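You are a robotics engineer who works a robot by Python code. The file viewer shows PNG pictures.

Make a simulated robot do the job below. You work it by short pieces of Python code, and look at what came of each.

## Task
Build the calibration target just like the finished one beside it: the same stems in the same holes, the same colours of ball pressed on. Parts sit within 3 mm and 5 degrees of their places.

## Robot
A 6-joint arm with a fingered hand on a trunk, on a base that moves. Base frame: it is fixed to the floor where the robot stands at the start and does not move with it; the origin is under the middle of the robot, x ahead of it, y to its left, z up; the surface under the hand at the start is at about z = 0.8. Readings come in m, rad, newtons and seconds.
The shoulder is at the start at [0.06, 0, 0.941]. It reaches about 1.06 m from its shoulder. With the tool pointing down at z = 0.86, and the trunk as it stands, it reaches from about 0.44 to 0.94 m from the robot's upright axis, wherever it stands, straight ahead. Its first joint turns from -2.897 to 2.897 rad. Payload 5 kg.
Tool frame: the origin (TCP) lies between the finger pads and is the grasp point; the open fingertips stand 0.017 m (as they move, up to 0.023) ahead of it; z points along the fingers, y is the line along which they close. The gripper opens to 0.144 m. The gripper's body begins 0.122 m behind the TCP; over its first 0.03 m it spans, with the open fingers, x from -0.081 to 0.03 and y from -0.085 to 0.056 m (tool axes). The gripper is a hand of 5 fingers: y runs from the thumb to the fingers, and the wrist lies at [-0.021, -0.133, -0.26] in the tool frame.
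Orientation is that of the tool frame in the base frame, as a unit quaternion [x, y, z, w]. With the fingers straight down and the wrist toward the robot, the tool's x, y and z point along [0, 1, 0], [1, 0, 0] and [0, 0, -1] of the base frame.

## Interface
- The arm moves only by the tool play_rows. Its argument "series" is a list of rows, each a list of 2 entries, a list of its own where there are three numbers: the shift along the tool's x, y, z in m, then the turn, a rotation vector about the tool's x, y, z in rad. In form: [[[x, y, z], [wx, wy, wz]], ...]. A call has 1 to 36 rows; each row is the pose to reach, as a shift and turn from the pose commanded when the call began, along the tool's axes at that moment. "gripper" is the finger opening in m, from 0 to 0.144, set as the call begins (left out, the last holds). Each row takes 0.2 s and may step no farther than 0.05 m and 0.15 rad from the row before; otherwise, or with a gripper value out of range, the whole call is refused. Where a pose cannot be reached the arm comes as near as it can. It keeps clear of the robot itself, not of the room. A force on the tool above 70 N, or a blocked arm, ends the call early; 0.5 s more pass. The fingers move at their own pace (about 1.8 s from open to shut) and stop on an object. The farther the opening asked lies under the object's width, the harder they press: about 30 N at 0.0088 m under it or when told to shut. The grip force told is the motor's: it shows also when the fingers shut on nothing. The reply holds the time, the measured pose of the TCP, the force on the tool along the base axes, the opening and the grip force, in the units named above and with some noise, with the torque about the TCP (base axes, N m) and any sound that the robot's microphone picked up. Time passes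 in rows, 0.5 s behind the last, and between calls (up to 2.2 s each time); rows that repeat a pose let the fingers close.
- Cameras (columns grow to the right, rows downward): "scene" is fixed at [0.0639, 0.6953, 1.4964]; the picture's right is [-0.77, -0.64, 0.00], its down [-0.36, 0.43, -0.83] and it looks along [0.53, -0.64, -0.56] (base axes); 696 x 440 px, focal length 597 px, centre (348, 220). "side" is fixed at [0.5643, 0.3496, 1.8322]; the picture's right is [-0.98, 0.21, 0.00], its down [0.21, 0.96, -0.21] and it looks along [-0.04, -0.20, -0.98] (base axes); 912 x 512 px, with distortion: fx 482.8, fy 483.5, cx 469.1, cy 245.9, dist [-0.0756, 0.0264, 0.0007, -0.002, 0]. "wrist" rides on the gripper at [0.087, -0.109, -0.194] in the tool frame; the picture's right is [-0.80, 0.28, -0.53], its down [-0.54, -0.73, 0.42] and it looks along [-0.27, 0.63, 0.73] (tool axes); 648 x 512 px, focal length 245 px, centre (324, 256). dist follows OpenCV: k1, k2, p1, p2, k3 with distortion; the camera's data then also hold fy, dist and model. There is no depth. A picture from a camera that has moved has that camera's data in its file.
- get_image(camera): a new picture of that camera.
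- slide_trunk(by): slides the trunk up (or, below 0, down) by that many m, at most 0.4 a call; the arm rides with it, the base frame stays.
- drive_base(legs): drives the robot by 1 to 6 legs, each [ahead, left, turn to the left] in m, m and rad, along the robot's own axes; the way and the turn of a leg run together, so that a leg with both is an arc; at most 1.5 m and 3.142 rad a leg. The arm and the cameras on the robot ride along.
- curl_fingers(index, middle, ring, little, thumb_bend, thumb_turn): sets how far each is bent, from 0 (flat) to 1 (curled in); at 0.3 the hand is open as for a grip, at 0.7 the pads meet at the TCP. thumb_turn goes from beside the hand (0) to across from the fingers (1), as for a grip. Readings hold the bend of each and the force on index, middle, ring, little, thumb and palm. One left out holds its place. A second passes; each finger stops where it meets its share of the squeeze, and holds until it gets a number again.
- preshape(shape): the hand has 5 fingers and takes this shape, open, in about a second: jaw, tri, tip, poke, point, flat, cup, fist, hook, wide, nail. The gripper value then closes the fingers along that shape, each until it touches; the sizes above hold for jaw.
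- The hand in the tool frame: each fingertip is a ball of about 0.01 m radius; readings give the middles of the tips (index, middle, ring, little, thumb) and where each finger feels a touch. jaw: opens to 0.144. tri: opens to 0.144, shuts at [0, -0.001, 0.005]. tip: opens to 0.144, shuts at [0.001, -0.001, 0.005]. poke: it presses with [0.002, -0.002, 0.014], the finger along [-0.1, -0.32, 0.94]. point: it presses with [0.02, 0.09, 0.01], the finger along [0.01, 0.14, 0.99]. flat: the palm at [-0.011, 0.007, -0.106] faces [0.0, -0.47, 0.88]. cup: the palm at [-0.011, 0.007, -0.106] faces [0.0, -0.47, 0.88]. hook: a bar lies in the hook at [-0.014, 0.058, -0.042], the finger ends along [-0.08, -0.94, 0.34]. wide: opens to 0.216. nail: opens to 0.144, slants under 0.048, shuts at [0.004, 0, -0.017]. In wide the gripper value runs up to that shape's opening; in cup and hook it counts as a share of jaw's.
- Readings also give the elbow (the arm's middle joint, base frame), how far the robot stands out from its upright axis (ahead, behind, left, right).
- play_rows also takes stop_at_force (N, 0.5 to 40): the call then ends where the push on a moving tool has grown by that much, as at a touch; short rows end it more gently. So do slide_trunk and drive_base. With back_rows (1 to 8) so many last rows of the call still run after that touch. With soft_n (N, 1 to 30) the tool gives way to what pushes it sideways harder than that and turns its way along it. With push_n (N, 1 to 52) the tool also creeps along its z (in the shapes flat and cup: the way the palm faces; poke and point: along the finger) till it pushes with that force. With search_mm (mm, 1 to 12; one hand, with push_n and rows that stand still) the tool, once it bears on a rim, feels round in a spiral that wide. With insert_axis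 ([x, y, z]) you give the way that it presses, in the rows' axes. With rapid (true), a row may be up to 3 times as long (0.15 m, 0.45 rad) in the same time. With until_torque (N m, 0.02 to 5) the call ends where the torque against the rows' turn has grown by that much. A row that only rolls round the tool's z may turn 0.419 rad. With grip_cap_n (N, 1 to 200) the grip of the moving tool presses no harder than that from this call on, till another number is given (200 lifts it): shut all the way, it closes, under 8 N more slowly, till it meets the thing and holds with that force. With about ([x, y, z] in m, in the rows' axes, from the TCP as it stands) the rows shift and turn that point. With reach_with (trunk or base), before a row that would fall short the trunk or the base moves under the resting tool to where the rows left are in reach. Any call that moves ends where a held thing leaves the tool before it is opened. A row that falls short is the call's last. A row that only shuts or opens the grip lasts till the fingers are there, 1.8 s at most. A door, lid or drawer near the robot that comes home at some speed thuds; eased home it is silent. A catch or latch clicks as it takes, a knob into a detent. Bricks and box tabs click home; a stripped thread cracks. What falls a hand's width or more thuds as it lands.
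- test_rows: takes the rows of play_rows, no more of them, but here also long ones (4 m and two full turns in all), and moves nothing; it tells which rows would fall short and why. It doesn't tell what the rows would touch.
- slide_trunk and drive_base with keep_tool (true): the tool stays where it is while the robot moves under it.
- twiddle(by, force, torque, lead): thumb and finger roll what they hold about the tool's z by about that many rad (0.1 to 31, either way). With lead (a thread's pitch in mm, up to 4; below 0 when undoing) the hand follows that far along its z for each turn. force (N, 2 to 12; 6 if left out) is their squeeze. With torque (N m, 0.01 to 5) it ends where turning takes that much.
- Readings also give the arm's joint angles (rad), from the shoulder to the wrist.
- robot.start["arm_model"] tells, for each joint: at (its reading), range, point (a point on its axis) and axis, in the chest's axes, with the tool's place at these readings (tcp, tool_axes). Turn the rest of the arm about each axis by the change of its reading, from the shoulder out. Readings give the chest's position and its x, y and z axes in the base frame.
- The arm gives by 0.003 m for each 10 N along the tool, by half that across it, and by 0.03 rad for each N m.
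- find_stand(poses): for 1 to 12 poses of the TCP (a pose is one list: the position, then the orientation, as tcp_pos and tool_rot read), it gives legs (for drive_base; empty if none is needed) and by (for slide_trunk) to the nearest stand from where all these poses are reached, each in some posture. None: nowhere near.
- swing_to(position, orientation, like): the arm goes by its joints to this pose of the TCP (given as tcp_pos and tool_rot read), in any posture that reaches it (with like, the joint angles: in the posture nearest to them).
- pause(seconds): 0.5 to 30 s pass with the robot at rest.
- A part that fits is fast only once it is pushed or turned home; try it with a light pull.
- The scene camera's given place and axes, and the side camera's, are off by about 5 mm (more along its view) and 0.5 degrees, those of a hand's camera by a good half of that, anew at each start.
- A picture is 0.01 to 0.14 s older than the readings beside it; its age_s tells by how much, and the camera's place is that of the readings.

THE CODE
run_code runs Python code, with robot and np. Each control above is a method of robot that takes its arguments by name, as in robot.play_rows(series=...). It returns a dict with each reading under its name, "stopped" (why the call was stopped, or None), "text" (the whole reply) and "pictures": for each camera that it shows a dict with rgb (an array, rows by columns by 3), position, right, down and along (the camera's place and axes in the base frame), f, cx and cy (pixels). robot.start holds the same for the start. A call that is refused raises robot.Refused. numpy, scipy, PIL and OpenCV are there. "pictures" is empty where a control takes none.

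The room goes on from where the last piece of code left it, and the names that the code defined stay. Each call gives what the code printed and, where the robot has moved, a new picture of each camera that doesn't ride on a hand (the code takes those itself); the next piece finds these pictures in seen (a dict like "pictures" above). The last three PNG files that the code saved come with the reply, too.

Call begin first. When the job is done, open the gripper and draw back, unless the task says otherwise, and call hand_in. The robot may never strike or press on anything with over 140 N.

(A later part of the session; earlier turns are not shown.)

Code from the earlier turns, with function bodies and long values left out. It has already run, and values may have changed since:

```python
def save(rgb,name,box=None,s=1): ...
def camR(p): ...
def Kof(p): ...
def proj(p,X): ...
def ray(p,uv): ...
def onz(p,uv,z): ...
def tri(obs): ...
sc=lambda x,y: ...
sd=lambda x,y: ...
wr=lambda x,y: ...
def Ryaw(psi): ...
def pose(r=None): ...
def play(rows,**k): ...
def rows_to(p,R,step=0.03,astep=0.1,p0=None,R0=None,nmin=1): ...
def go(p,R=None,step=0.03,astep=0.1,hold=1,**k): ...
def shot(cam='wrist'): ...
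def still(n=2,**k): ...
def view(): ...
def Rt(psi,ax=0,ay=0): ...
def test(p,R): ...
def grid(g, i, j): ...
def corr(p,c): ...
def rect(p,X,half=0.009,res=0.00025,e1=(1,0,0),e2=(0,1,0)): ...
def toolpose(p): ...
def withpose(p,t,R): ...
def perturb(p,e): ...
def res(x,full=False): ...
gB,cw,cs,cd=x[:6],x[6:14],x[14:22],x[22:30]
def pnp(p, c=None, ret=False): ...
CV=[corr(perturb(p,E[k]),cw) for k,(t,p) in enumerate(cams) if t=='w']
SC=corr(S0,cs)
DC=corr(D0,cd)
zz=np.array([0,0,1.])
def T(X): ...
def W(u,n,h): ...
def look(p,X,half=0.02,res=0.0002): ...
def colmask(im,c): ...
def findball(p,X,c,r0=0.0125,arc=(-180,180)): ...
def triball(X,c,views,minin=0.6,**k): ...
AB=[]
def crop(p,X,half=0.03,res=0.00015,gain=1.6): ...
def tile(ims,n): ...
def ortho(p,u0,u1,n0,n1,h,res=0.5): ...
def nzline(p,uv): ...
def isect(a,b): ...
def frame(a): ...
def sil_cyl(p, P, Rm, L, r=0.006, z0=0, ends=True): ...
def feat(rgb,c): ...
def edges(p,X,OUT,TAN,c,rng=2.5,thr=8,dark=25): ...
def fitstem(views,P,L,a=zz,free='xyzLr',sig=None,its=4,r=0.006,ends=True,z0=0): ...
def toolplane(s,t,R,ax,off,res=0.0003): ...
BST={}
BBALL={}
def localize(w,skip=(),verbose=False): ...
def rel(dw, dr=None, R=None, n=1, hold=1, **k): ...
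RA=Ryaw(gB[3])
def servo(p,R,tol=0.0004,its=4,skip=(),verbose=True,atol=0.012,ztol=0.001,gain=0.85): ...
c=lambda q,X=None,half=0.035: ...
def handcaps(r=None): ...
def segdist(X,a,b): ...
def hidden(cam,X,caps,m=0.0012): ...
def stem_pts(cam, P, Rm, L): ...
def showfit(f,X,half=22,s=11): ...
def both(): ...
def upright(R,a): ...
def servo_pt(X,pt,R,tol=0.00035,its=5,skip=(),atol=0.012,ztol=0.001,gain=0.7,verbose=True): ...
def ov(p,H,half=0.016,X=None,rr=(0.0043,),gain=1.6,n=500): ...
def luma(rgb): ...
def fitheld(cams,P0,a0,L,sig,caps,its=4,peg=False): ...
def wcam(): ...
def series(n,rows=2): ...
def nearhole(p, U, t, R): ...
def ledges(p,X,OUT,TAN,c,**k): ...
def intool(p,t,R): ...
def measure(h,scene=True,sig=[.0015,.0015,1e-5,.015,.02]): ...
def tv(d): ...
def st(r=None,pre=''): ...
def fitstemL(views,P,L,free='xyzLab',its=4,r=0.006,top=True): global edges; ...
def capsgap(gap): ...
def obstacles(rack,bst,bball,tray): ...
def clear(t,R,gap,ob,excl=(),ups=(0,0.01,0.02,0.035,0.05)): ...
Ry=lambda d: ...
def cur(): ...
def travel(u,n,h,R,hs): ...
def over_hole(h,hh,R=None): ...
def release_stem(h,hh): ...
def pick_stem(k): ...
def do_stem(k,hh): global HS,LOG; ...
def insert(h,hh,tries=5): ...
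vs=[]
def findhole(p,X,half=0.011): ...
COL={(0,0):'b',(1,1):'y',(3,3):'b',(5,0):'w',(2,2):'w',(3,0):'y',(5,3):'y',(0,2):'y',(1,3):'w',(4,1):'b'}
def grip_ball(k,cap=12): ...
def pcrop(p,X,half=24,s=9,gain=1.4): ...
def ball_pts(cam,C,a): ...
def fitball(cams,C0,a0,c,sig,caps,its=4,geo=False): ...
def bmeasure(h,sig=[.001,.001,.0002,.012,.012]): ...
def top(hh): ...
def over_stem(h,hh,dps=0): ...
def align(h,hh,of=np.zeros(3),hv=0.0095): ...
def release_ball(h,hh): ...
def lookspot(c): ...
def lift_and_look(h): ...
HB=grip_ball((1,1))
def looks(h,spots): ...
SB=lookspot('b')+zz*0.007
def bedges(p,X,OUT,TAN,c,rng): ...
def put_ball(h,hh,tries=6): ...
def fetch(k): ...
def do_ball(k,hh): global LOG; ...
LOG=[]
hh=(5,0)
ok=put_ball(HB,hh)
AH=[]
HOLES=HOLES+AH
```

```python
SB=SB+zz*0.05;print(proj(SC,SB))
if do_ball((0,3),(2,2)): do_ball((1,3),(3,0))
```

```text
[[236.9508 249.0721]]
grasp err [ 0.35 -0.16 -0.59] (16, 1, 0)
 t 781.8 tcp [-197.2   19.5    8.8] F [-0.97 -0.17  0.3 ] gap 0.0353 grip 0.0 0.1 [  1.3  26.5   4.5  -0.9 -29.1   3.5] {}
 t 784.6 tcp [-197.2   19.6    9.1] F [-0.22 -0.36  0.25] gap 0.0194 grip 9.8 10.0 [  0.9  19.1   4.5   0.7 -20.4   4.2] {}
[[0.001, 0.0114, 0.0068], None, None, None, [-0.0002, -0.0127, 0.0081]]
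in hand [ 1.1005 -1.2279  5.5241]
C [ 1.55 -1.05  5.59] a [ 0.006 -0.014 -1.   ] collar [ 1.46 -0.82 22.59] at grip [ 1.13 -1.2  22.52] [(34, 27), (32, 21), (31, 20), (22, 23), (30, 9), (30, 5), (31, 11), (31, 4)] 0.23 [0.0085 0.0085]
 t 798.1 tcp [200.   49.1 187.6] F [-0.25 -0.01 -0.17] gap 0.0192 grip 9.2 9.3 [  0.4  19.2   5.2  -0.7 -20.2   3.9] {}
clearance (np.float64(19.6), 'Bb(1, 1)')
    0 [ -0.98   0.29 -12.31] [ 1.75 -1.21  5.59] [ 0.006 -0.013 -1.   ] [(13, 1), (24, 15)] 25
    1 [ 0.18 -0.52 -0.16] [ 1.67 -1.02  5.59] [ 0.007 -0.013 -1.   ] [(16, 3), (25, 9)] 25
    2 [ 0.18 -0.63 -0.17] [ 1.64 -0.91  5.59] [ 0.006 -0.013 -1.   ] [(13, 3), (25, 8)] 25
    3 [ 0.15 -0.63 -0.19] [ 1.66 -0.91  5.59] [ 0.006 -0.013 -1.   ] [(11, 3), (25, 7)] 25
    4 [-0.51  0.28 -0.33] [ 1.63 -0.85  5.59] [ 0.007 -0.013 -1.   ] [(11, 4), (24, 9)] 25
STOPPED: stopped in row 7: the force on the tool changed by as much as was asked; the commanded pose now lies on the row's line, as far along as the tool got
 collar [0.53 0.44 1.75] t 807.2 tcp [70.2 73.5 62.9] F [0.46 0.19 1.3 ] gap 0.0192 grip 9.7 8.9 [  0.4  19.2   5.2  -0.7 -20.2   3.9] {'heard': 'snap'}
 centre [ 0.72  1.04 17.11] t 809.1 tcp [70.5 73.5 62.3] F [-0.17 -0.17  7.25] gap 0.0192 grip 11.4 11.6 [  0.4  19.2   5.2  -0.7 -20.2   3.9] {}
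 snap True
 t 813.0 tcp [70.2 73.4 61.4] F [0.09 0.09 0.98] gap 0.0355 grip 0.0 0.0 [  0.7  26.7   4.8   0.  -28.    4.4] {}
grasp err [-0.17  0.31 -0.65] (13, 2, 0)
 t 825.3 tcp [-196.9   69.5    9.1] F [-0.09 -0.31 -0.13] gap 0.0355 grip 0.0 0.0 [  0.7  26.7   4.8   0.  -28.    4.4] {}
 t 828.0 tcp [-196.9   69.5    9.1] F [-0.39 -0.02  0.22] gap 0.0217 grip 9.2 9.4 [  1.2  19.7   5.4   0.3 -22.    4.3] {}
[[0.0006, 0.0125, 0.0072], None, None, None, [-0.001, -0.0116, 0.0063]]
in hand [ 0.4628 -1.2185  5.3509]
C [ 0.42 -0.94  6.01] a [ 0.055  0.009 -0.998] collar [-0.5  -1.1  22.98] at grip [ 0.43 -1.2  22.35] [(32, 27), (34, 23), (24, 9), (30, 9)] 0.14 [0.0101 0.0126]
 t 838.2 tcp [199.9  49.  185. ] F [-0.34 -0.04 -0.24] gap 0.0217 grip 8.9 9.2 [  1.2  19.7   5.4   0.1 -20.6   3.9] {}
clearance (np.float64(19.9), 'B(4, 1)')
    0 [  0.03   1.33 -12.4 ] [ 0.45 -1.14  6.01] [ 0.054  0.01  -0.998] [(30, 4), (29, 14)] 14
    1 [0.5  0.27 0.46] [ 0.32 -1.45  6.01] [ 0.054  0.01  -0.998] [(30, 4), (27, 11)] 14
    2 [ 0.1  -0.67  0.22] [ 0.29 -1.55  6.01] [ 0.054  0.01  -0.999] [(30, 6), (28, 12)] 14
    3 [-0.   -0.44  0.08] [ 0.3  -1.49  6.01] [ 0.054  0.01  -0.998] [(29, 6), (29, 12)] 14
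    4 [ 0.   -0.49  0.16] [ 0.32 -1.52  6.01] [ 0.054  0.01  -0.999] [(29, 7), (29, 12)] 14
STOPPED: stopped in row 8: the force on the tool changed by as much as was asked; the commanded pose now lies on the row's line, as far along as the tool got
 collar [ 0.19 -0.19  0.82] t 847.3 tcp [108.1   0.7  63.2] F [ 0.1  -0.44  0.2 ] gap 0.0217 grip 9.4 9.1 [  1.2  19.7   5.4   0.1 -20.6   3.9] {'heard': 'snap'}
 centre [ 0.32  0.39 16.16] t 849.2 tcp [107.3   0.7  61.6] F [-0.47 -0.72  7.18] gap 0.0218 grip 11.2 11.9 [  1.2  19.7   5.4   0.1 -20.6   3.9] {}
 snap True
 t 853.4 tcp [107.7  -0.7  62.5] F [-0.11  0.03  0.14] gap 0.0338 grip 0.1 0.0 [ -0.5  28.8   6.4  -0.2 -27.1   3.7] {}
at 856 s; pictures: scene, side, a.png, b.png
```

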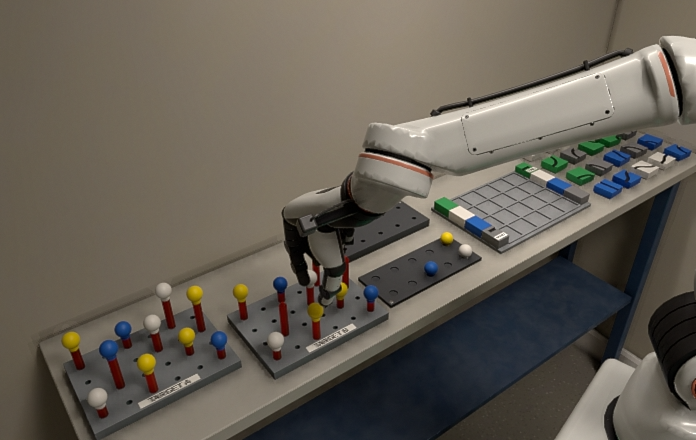

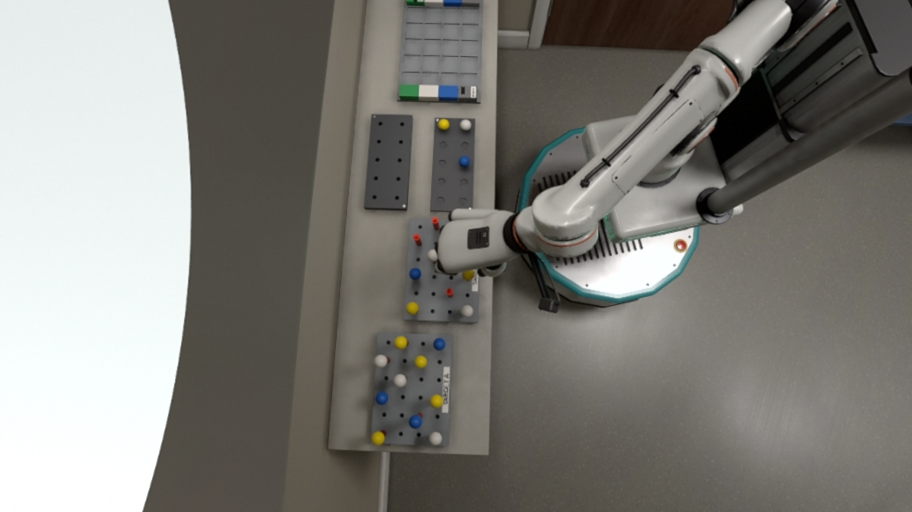

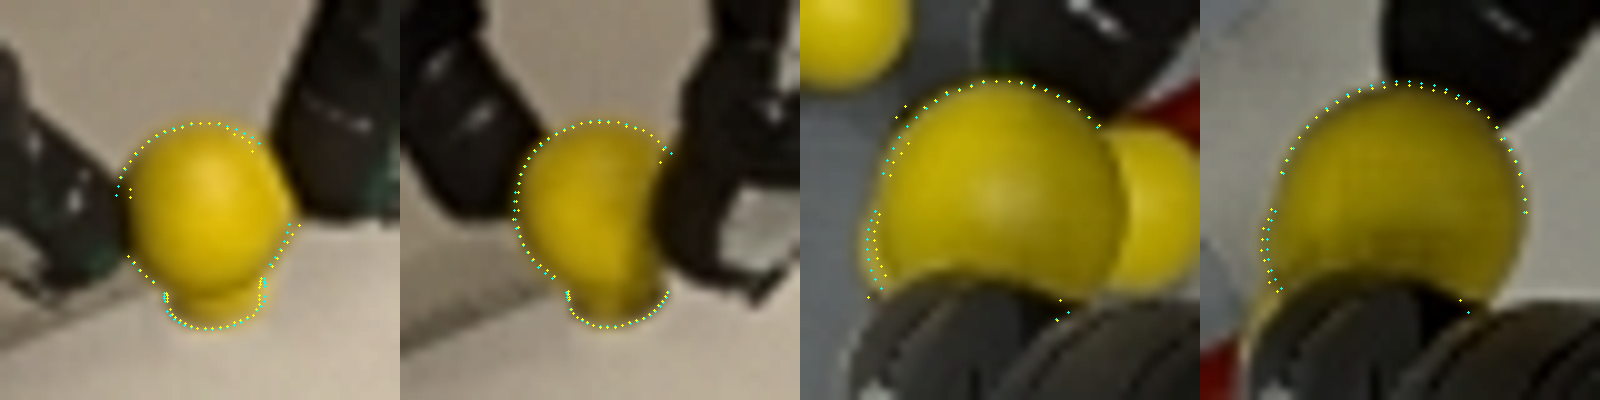

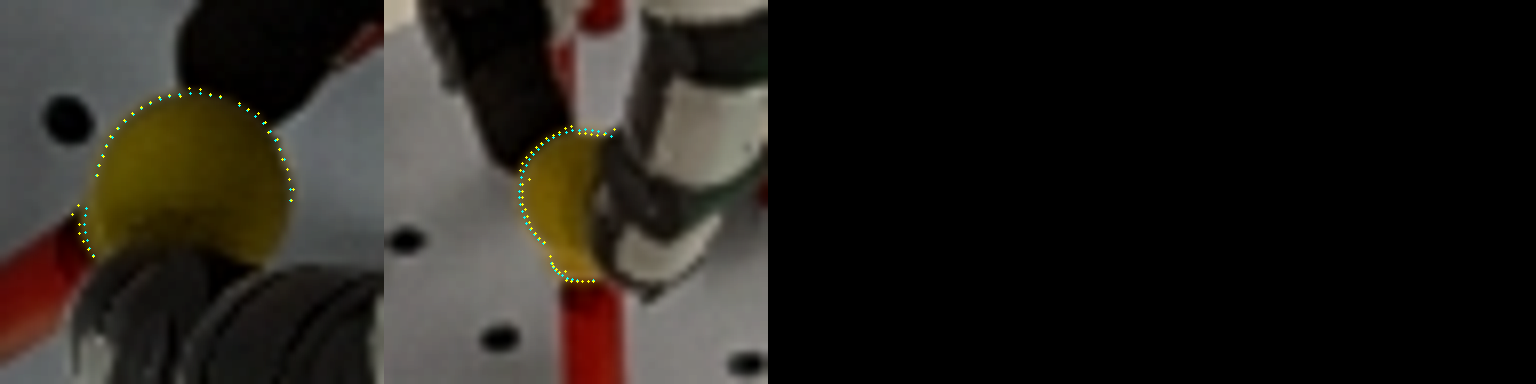

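```python
do_ball((1,4),(0,2))
```

```text
grasp err [-0.21  0.41 -0.59] (14, 2, 0)
 t 866.6 tcp [-240.1   70.8    8.5] F [-0.55 -0.18 -0.18] gap 0.0336 grip 0.0 0.0 [ -0.5  28.8   6.4  -0.2 -27.1   3.7] {}
 t 869.3 tcp [-240.    70.8    8.5] F [ 0.26 -0.26 -0.11] gap 0.0191 grip 10.9 10.5 [  1.1  18.6   5.5   0.2 -22.5   3.8] {}
[[0.0007, 0.0099, 0.0056], None, None, None, [-0.0003, -0.0133, 0.0063]]
in hand [ 0.4588 -1.3999  4.9199]
C [ 0.71 -2.24  5.58] a [ 0.049 -0.051 -0.997] collar [-0.13 -1.36 22.54] at grip [ 0.54 -1.38 21.92] [(33, 27), (34, 27), (23, 9), (28, 10)] 0.17 [0.0104 0.0106]
 t 879.6 tcp [199.1  48.4 184.9] F [-0.34 -0.02  0.27] gap 0.0168 grip 11.4 11.2 [  1.1  18.6   5.5   0.2 -22.5   3.8] {}
clearance (np.float64(24.4), 'B(1, 3)')
    0 [  1.7   -0.87 -12.8 ] [ 0.54 -2.25  5.58] [ 0.05  -0.051 -0.997] [(29, 2), (28, 19)] 16
    1 [-1.   -0.44 -0.15] [ 1.05 -2.13  5.58] [ 0.05  -0.05  -0.998] [(31, 7), (27, 16)] 17
    2 [ 0.33  0.12 -0.17] [ 1.01 -2.08  5.58] [ 0.05  -0.051 -0.997] [(31, 6), (25, 15)] 16
STOPPED: stopped in row 8: the force on the tool changed by as much as was asked; the commanded pose now lies on the row's line, as far along as the tool got
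 collar [-1.03  0.32  0.75] t 887.5 tcp [-1.1 74.3 81.4] F [-0.29  0.9  -0.1 ] gap 0.0184 grip 11.6 10.4 [  1.1  18.6   5.5   0.7 -20.9   4.2] {'heard': 'snap'}
 centre [-0.87  1.16 16.19] t 889.4 tcp [-1.6 75.2 80.7] F [ 0.12 -0.07  6.47] gap 0.0182 grip 11.5 12.5 [  1.1  18.6   5.5   0.7 -20.9   4.2] {}
 snap True
 t 893.1 tcp [-2.6 73.8 79.8] F [-0.02  0.13  0.92] gap 0.0356 grip 0.0 0.0 [ -0.4  27.8   6.   -0.1 -28.2   3.7] {}
at 895 s; pictures: scene, side, a.png, b.png
```

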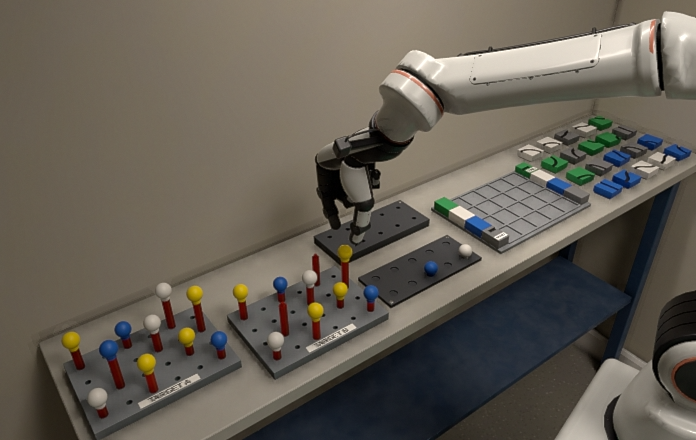

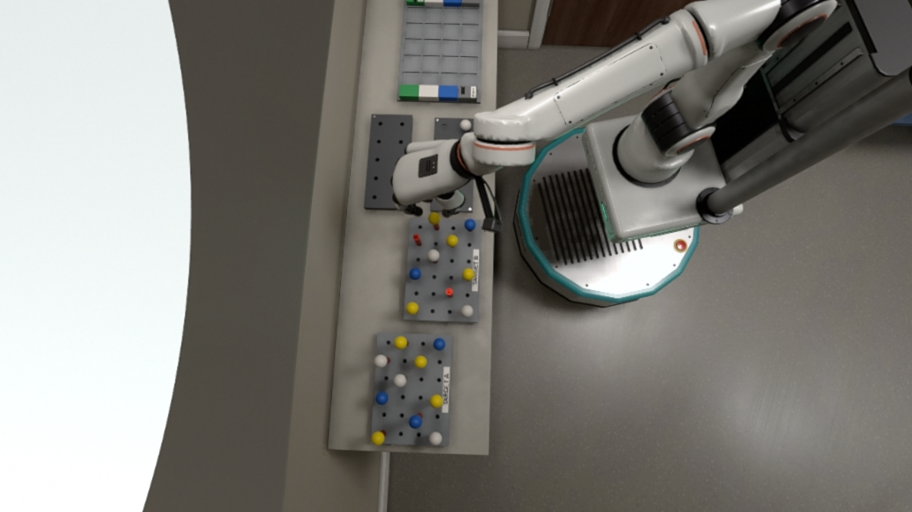

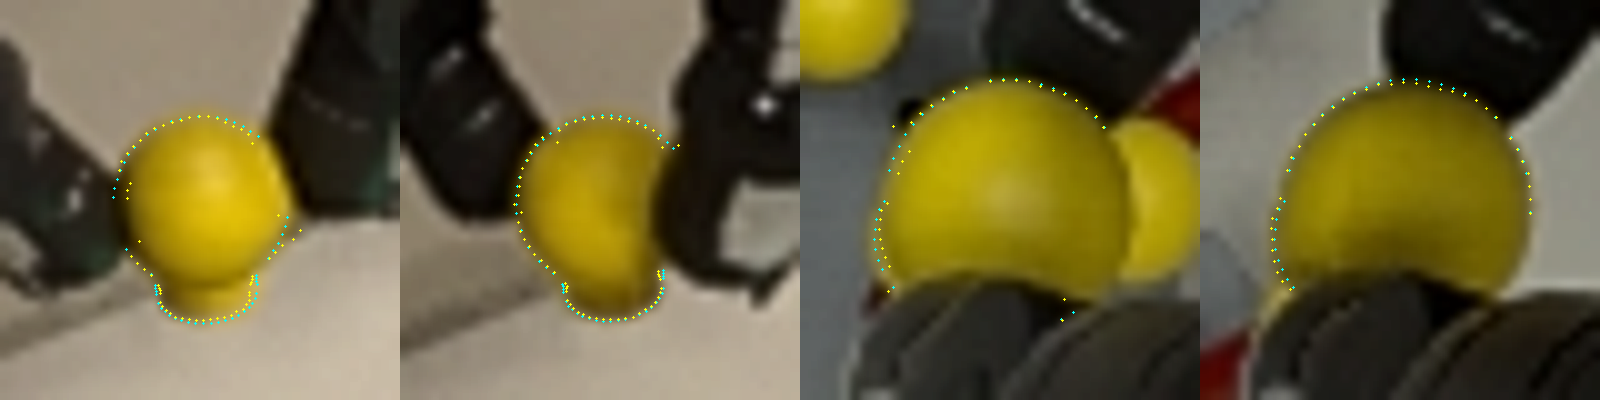

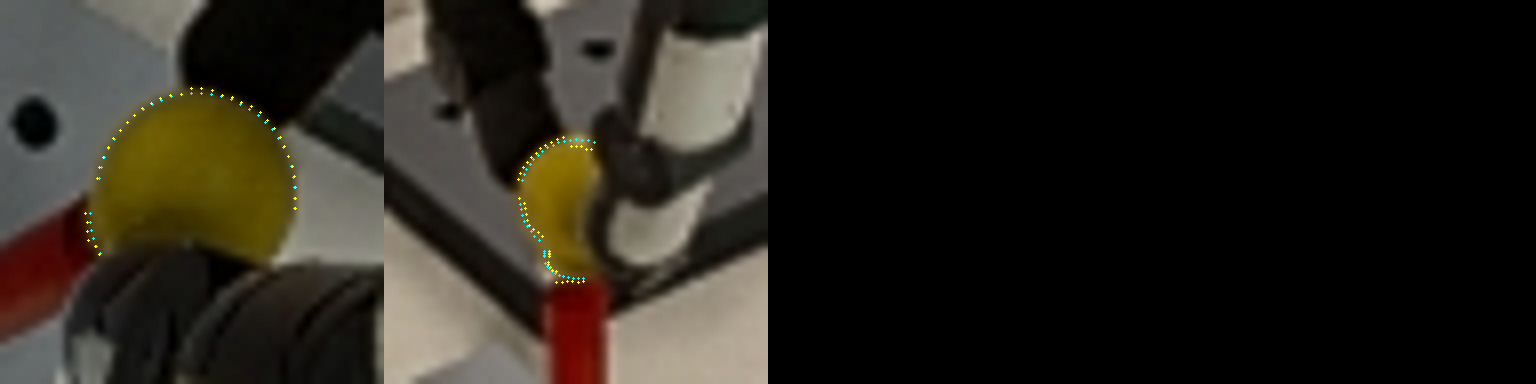

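```python
if do_ball((0,4),(1,3)): do_ball((0,2),(4,1))
```

```text
grasp err [ 0.34  0.04 -0.21] (14, 1, 0)
 t 904.1 tcp [-243.2   20.4    8.5] F [-0.14  0.17 -0.06] gap 0.035 grip 0.0 0.1 [  0.7  27.4   5.5  -0.1 -28.2   3.7] {}
 t 906.8 tcp [-243.2   20.4    8.6] F [-0.13  0.38 -0.08] gap 0.0196 grip 10.9 10.4 [  0.2  18.4   5.    0.2 -22.2   3.8] {}
[[0.0009, 0.0105, 0.006], None, None, None, [0.0001, -0.0128, 0.0053]]
in hand [ 1.0642 -1.0629  4.8312]
C [ 1.81 -2.42  4.55] a [-0.005 -0.063 -0.998] collar [ 1.89 -1.34 21.52] at grip [ 1.06 -0.97 21.83] [(31, 26), (29, 27), (29, 19), (22, 24), (32, 9), (30, 3), (31, 9), (32, 5)] 0.21 [0.0084 0.008 ]
 t 920.8 tcp [199.7  47.1 185.6] F [-0.39 -0.07 -0.14] gap 0.0201 grip 10.8 10.5 [  0.2  18.4   5.    1.4 -20.3   3.3] {}
clearance (np.float64(13.8), 'Bb(0, 2)')
    0 [ -0.61   1.74 -10.45] [ 1.89 -2.36  4.55] [-0.004 -0.063 -0.998] [(20, 2), (22, 17)] 17
    1 [-0.03  0.15  0.6 ] [ 1.99 -2.33  4.55] [-0.004 -0.063 -0.998] [(24, 1), (21, 10)] 18
STOPPED: stopped in row 7: the force on the tool changed by as much as was asked; the commanded pose now lies on the row's line, as far along as the tool got
 collar [0.43 0.88 1.69] t 927.4 tcp [ 35.2 111.9  81.8] F [-0.68 -0.24  1.5 ] gap 0.0192 grip 11.0 10.8 [  0.2  18.4   5.    1.4 -20.9   4.8] {'heard': 'snap'}
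 centre [ 0.21  1.96 16.68] t 929.1 tcp [ 34.4 111.5  81.1] F [-0.08 -0.44  6.95] gap 0.021 grip 11.7 12.8 [  0.2  18.4   5.    0.  -20.9   4.2] {}
 snap True
 t 933.4 tcp [ 35.  113.   83.2] F [-0.03  0.06  0.41] gap 0.0339 grip 0.0 0.0 [ -0.8  26.4   5.5   0.8 -28.6   4. ] {}
grasp err [ 0.1  -0.11  0.12] (16, 0, 0)
 t 945.0 tcp [-152.6   19.2    7.7] F [ 0.42 -0.42 -0.09] gap 0.0339 grip 0.0 0.1 [ -0.8  26.4   5.5   0.8 -28.6   4. ] {}
 t 947.8 tcp [-152.6   19.3    7.8] F [0.17 0.29 0.05] gap 0.0195 grip 10.3 10.0 [  1.3  17.5   6.    0.  -21.2   3.5] {}
[[0.0003, 0.0101, 0.0052], None, None, None, [-0.0004, -0.0141, 0.0057]]
in hand [ 0.8992 -1.5326  4.4239]
C [ 1.18 -2.67  3.9 ] a [ 0.04  -0.075 -0.996] collar [ 0.51 -1.4  20.84] at grip [ 0.93 -1.46 21.42] [(30, 27), (34, 27), (25, 11), (22, 11)] 0.13 [0.0086 0.0098]
 t 957.7 tcp [199.1  48.3 184.5] F [-0.2  -0.09  0.05] gap 0.0194 grip 10.9 10.6 [  1.4  17.6   5.7  -0.5 -22.2   3.5] {}
clearance (np.float64(20.2), 'Bb(3, 0)')
    0 [ -1.15   0.81 -10.91] [ 1.52 -3.05  3.9 ] [ 0.04  -0.075 -0.996] [(18, 1), (17, 7)] 15
    1 [0.12 0.4  0.58] [ 1.54 -2.9   3.9 ] [ 0.04  -0.075 -0.996] [(17, 2), (16, 7)] 13
    2 [ 0.51 -0.31  0.39] [ 1.54 -2.98  3.9 ] [ 0.04  -0.075 -0.996] [(17, 2), (14, 7)] 13
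    3 [-0.06 -0.03  0.35] [ 1.54 -3.01  3.9 ] [ 0.039 -0.075 -0.996] [(18, 2), (15, 8)] 13
STOPPED: stopped in row 8: the force on the tool changed by as much as was asked; the commanded pose now lies on the row's line, as far along as the tool got
 collar [0.36 0.16 1.36] t 965.5 tcp [143.8  38.5  81.7] F [0.24 0.56 0.5 ] gap 0.0191 grip 10.9 10.7 [  1.4  17.6   5.7  -0.4 -22.2   4.1] {'heard': 'snap'}
 centre [-0.03  0.67 16.58] t 967.2 tcp [142.9  39.2  80.5] F [-0.19  0.12  7.21] gap 0.0192 grip 11.4 12.7 [  1.4  17.6   5.7  -0.4 -22.2   4.1] {}
 snap True
 t 971.1 tcp [142.5  39.6  78.5] F [-0.09 -0.06  0.98] gap 0.0337 grip 0.1 0.0 [  0.1  28.4   6.3  -0.3 -28.2   5.2] {}
at 973 s; pictures: scene, side, a.png, b.png
```

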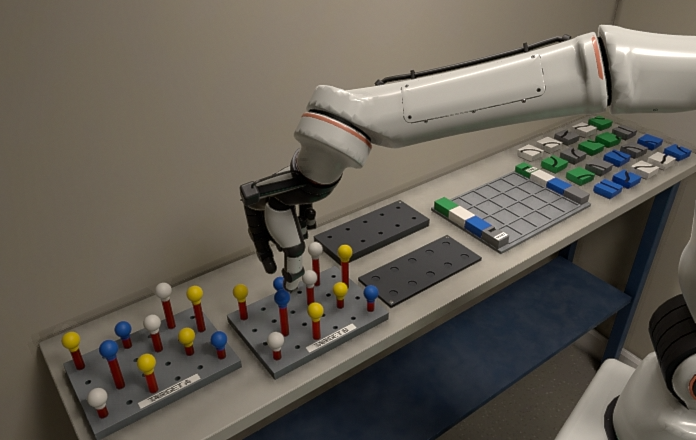

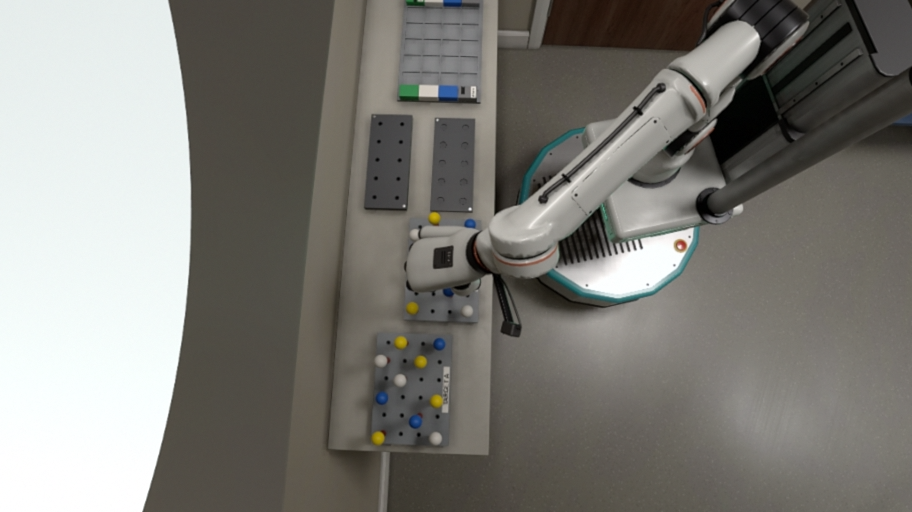

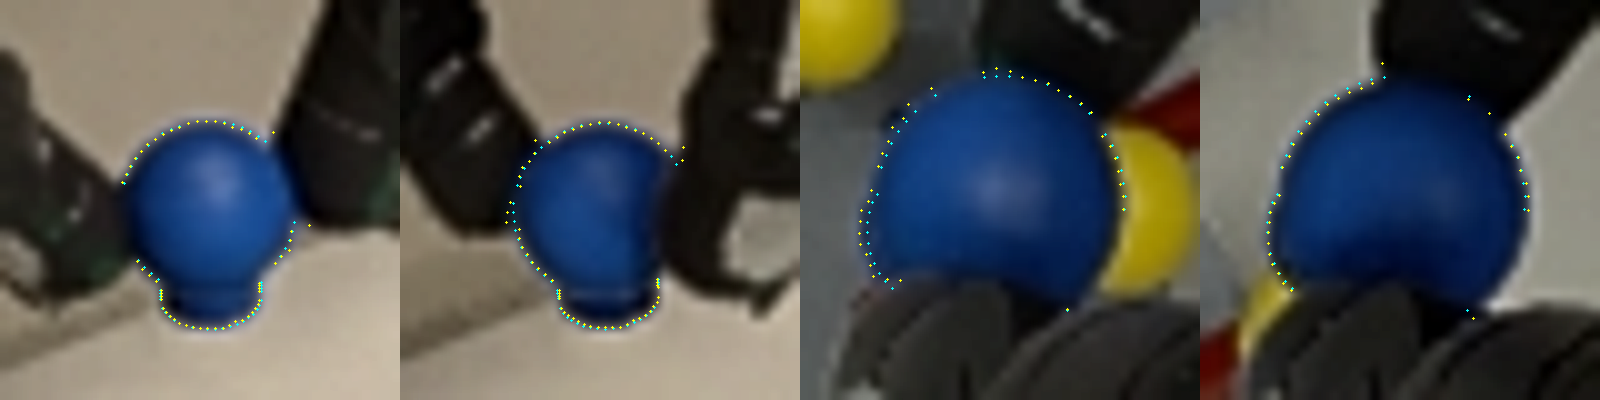

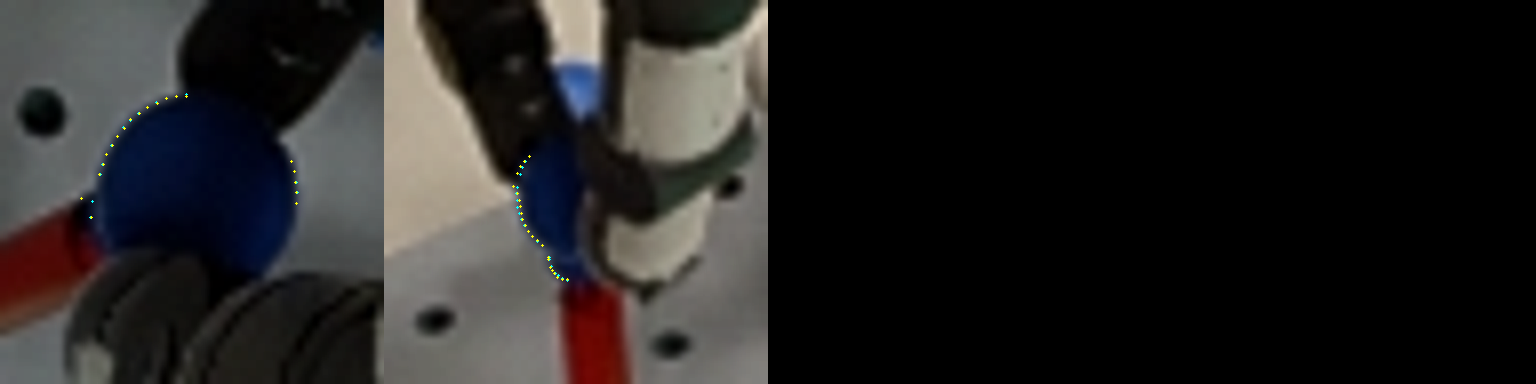

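```python
c0=cur();go(W(c0[0],c0[1],160),RA,step=0.015)
fv=[]
for p_,dps in(((140,20,150),0),((60,-20,140),0),((40,60,150),-40),((120,40,150),35),((-20,20,140),20),((-60,40,140),0),((-40,60,140),50),((60,-40,130),-35)):
    go(W(*p_),Ry(dps),hold=3);fv.append(localize(shot()))
r=go([0.47,-0.05,1.10],Ryaw(0),hold=2);r=still(8,gripper=0.144,grip_cap_n=200)
sc_=corr(shot('scene'),cs);dc_=corr(shot('side'),cd)
# A's grid from its free holes
ij=[(i,j) for i in range(6) for j in range(4) if (i,j) not in COL and (i,j)!=(5,1)];M=np.c_[np.ones(len(ij)),ij];co=np.linalg.lstsq(M,T(np.array(AH)),rcond=None)[0]
for hh,c_ in COL.items():
    gA=np.array([1,*hh])@co;cA,XA=min(AB,key=lambda b:np.linalg.norm(T(b[1])[:2]-gA[:2]));oa=T(XA)-gA
    t=triball(BBALL[hh],c_,fv+[sc_,dc_],arc=(-130,130),minin=0.6);ob_=T(t[0])-T(grid(gB,*hh))
    f=fitstemL(fv+[sc_],grid(gB,*hh),BST[hh]['L']/1000,'xyzrab')
    print(hh,cA,c_,'A',oa.round(1),'B',ob_.round(1),'diff %.1f'%np.linalg.norm(oa-ob_),t[2],'| stem foot',tv(f['P']-grid(gB,*hh)),'tilt %.1f'%np.degrees(np.arccos(f['a'][2])))
save(sc_['rgb'],'a.png',(40,220,420,440),4)
save(dc_['rgb'],'b.png',(350,195,500,460),4)
ims=[]
for v in(sc_,fv[7],fv[4]):
    ims+=[crop(v,BBALL[hh]-zz*0.008,0.026,0.00029) for hh in COL]
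save(tile(ims,10),'c.png')
```

```text
(0, 0) b b A [-0.3 -0.1 36.7] B [ 0.  -0.5 37.3] diff 0.8 8 | stem foot [ 0.27 -0.25  0.02] tilt 1.6
(1, 1) y y A [-0.4 -0.1 36.6] B [-0.1  0.1 37.1] diff 0.6 8 | stem foot [0.01 0.39 0.12] tilt 1.2
(3, 3) b b A [-0.4 -0.4 36.9] B [-0.5  0.  37.1] diff 0.5 9 | stem foot [-0.11  0.47 -0.06] tilt 0.3
(5, 0) w w A [-0.  -0.5 36.9] B [-0.5 -0.7 38.2] diff 1.4 8 | stem foot [0.19 0.12 0.21] tilt 1.2
(2, 2) w w A [-0.8 -0.4 56.9] B [-0.1 -0.4 57. ] diff 0.7 8 | stem foot [ 0.34  0.03 -0.34] tilt 0.1
(3, 0) y y A [-0.3 -0.1 56.6] B [ 0.1 -0.4 56.7] diff 0.5 10 | stem foot [ 0.26 -0.24 -0.35] tilt 1.0
(5, 3) y y A [-0.4 -0.4 56.9] B [-0.5 -0.3 57. ] diff 0.2 10 | stem foot [-0.3  -0.01  0.24] tilt 1.0
(0, 2) y y A [-0.3 -0.2 76.6] B [-0.1 -0.5 77.2] diff 0.8 8 | stem foot [ 0.08 -0.1  -0.03] tilt 0.1
(1, 3) w w A [-0.6 -0.6 77.3] B [-0.3  0.1 76.7] diff 0.9 6 | stem foot [ 0.18  0.16 -0.02] tilt 0.2
(4, 1) b b A [-0.3 -0.3 76.6] B [ 0.  -0.5 77.2] diff 0.7 10 | stem foot [ 0.3  -0.03  0.04] tilt 0.1
at 1002 s; pictures: scene, side, a.png, b.png, c.png
```

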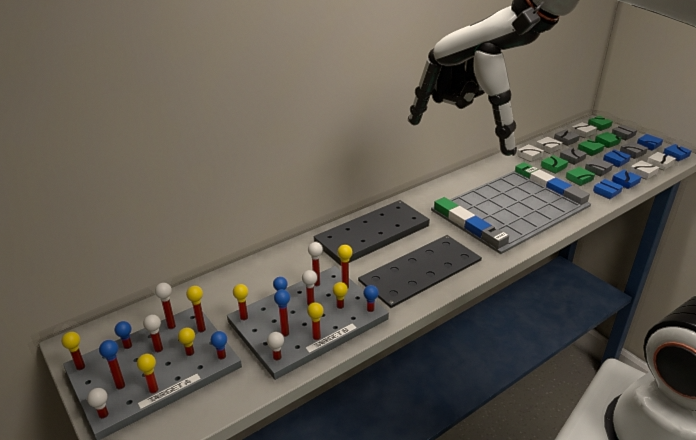

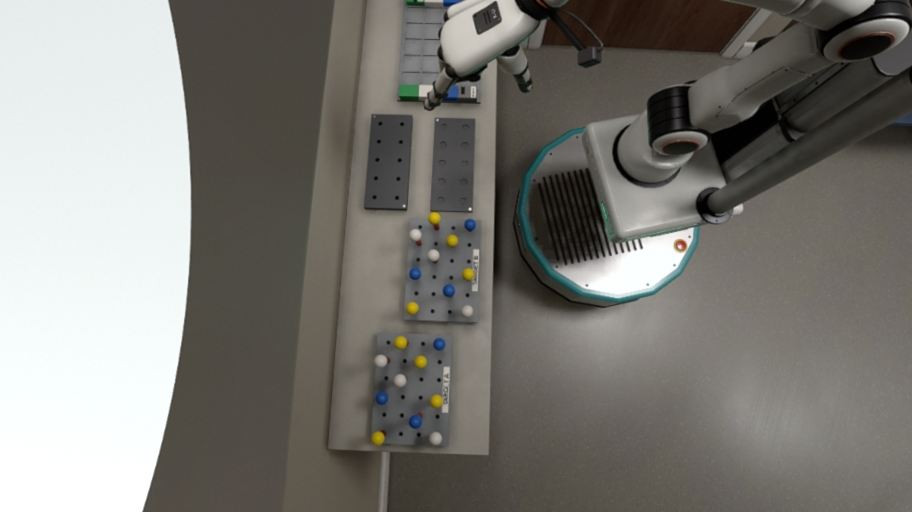

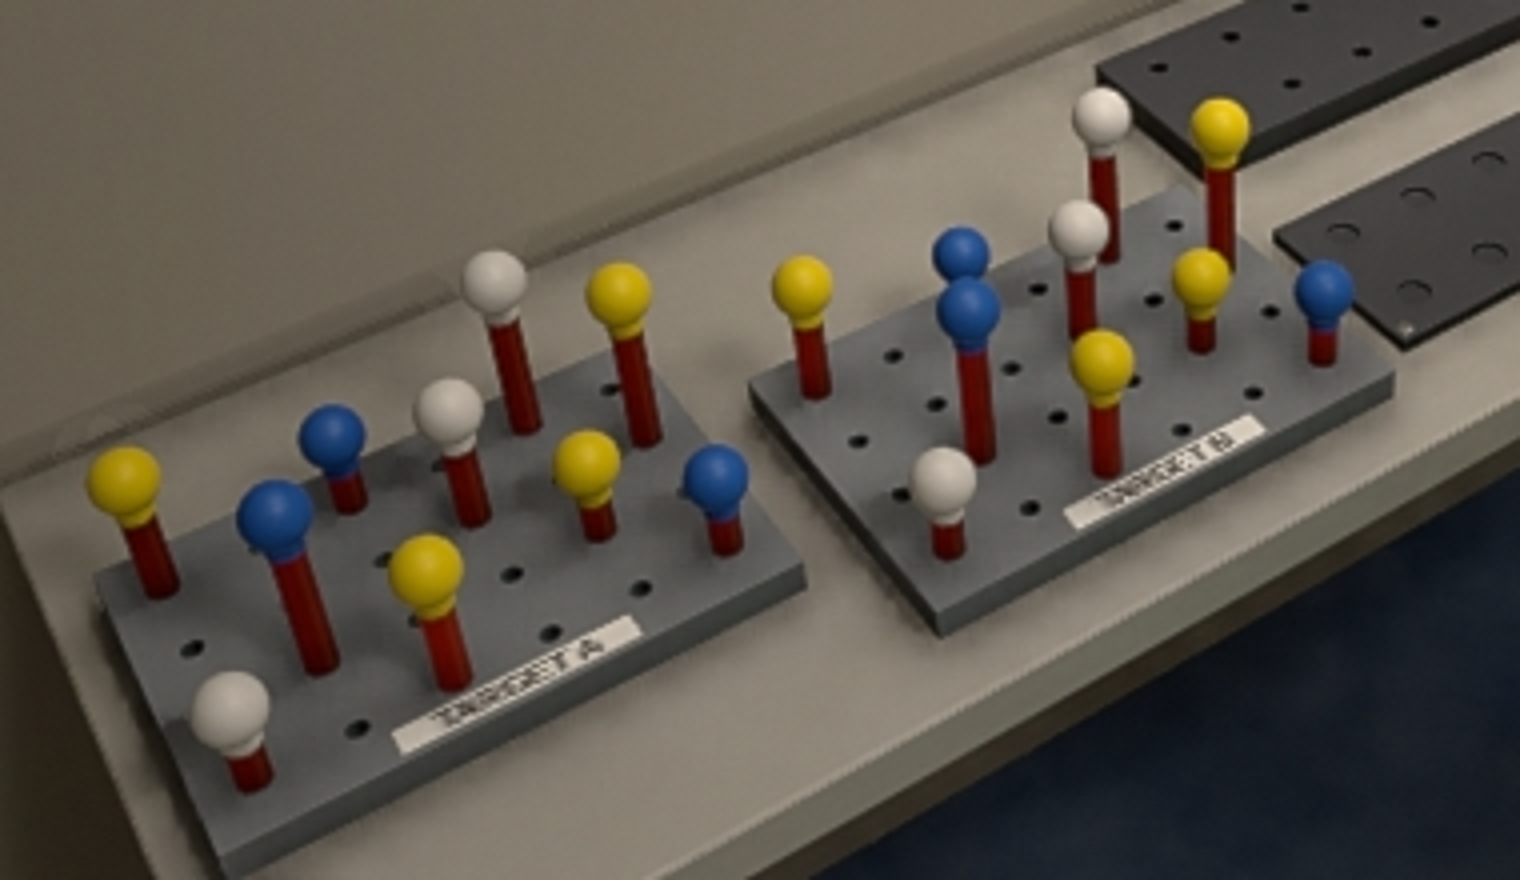

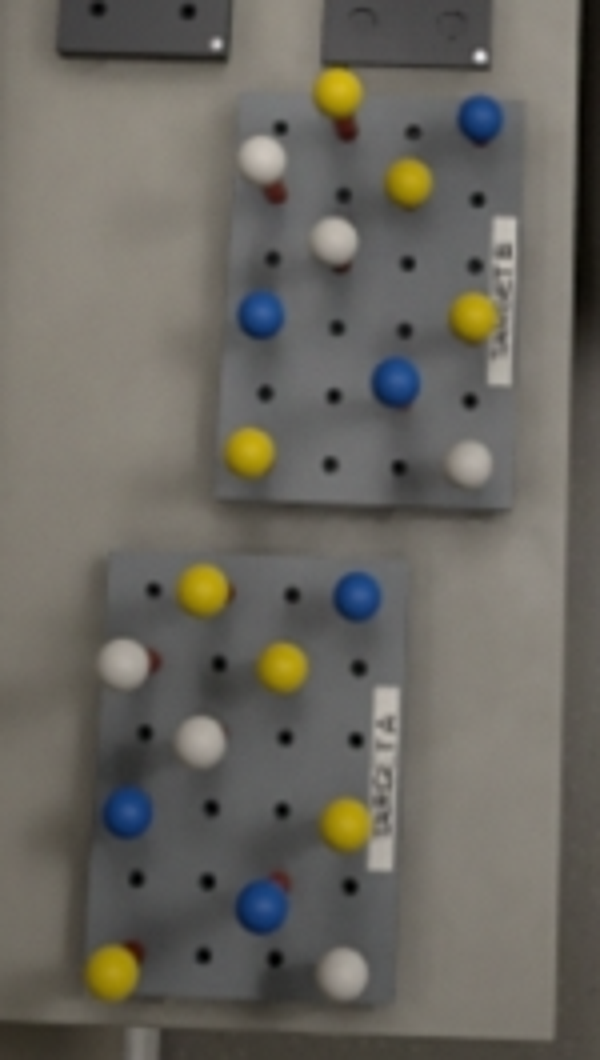

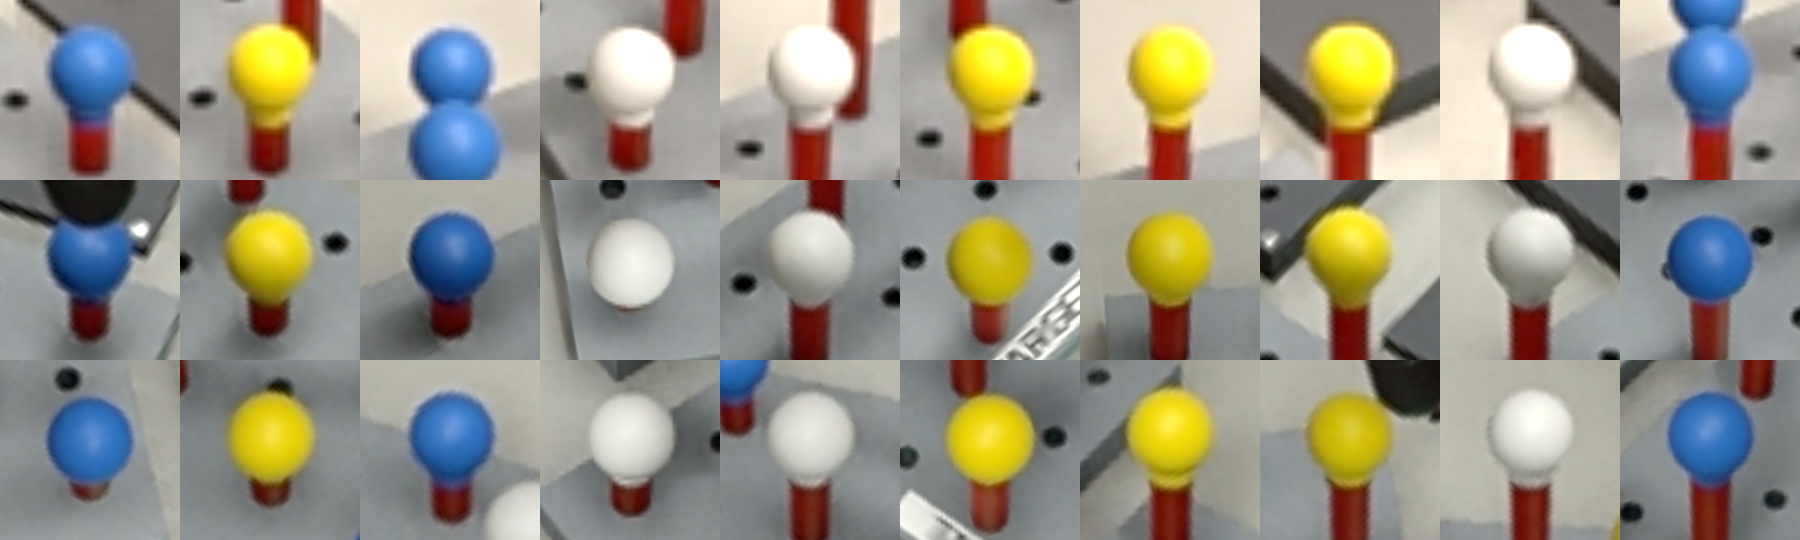

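Request:
hand_in()

```text
Handed in.
```

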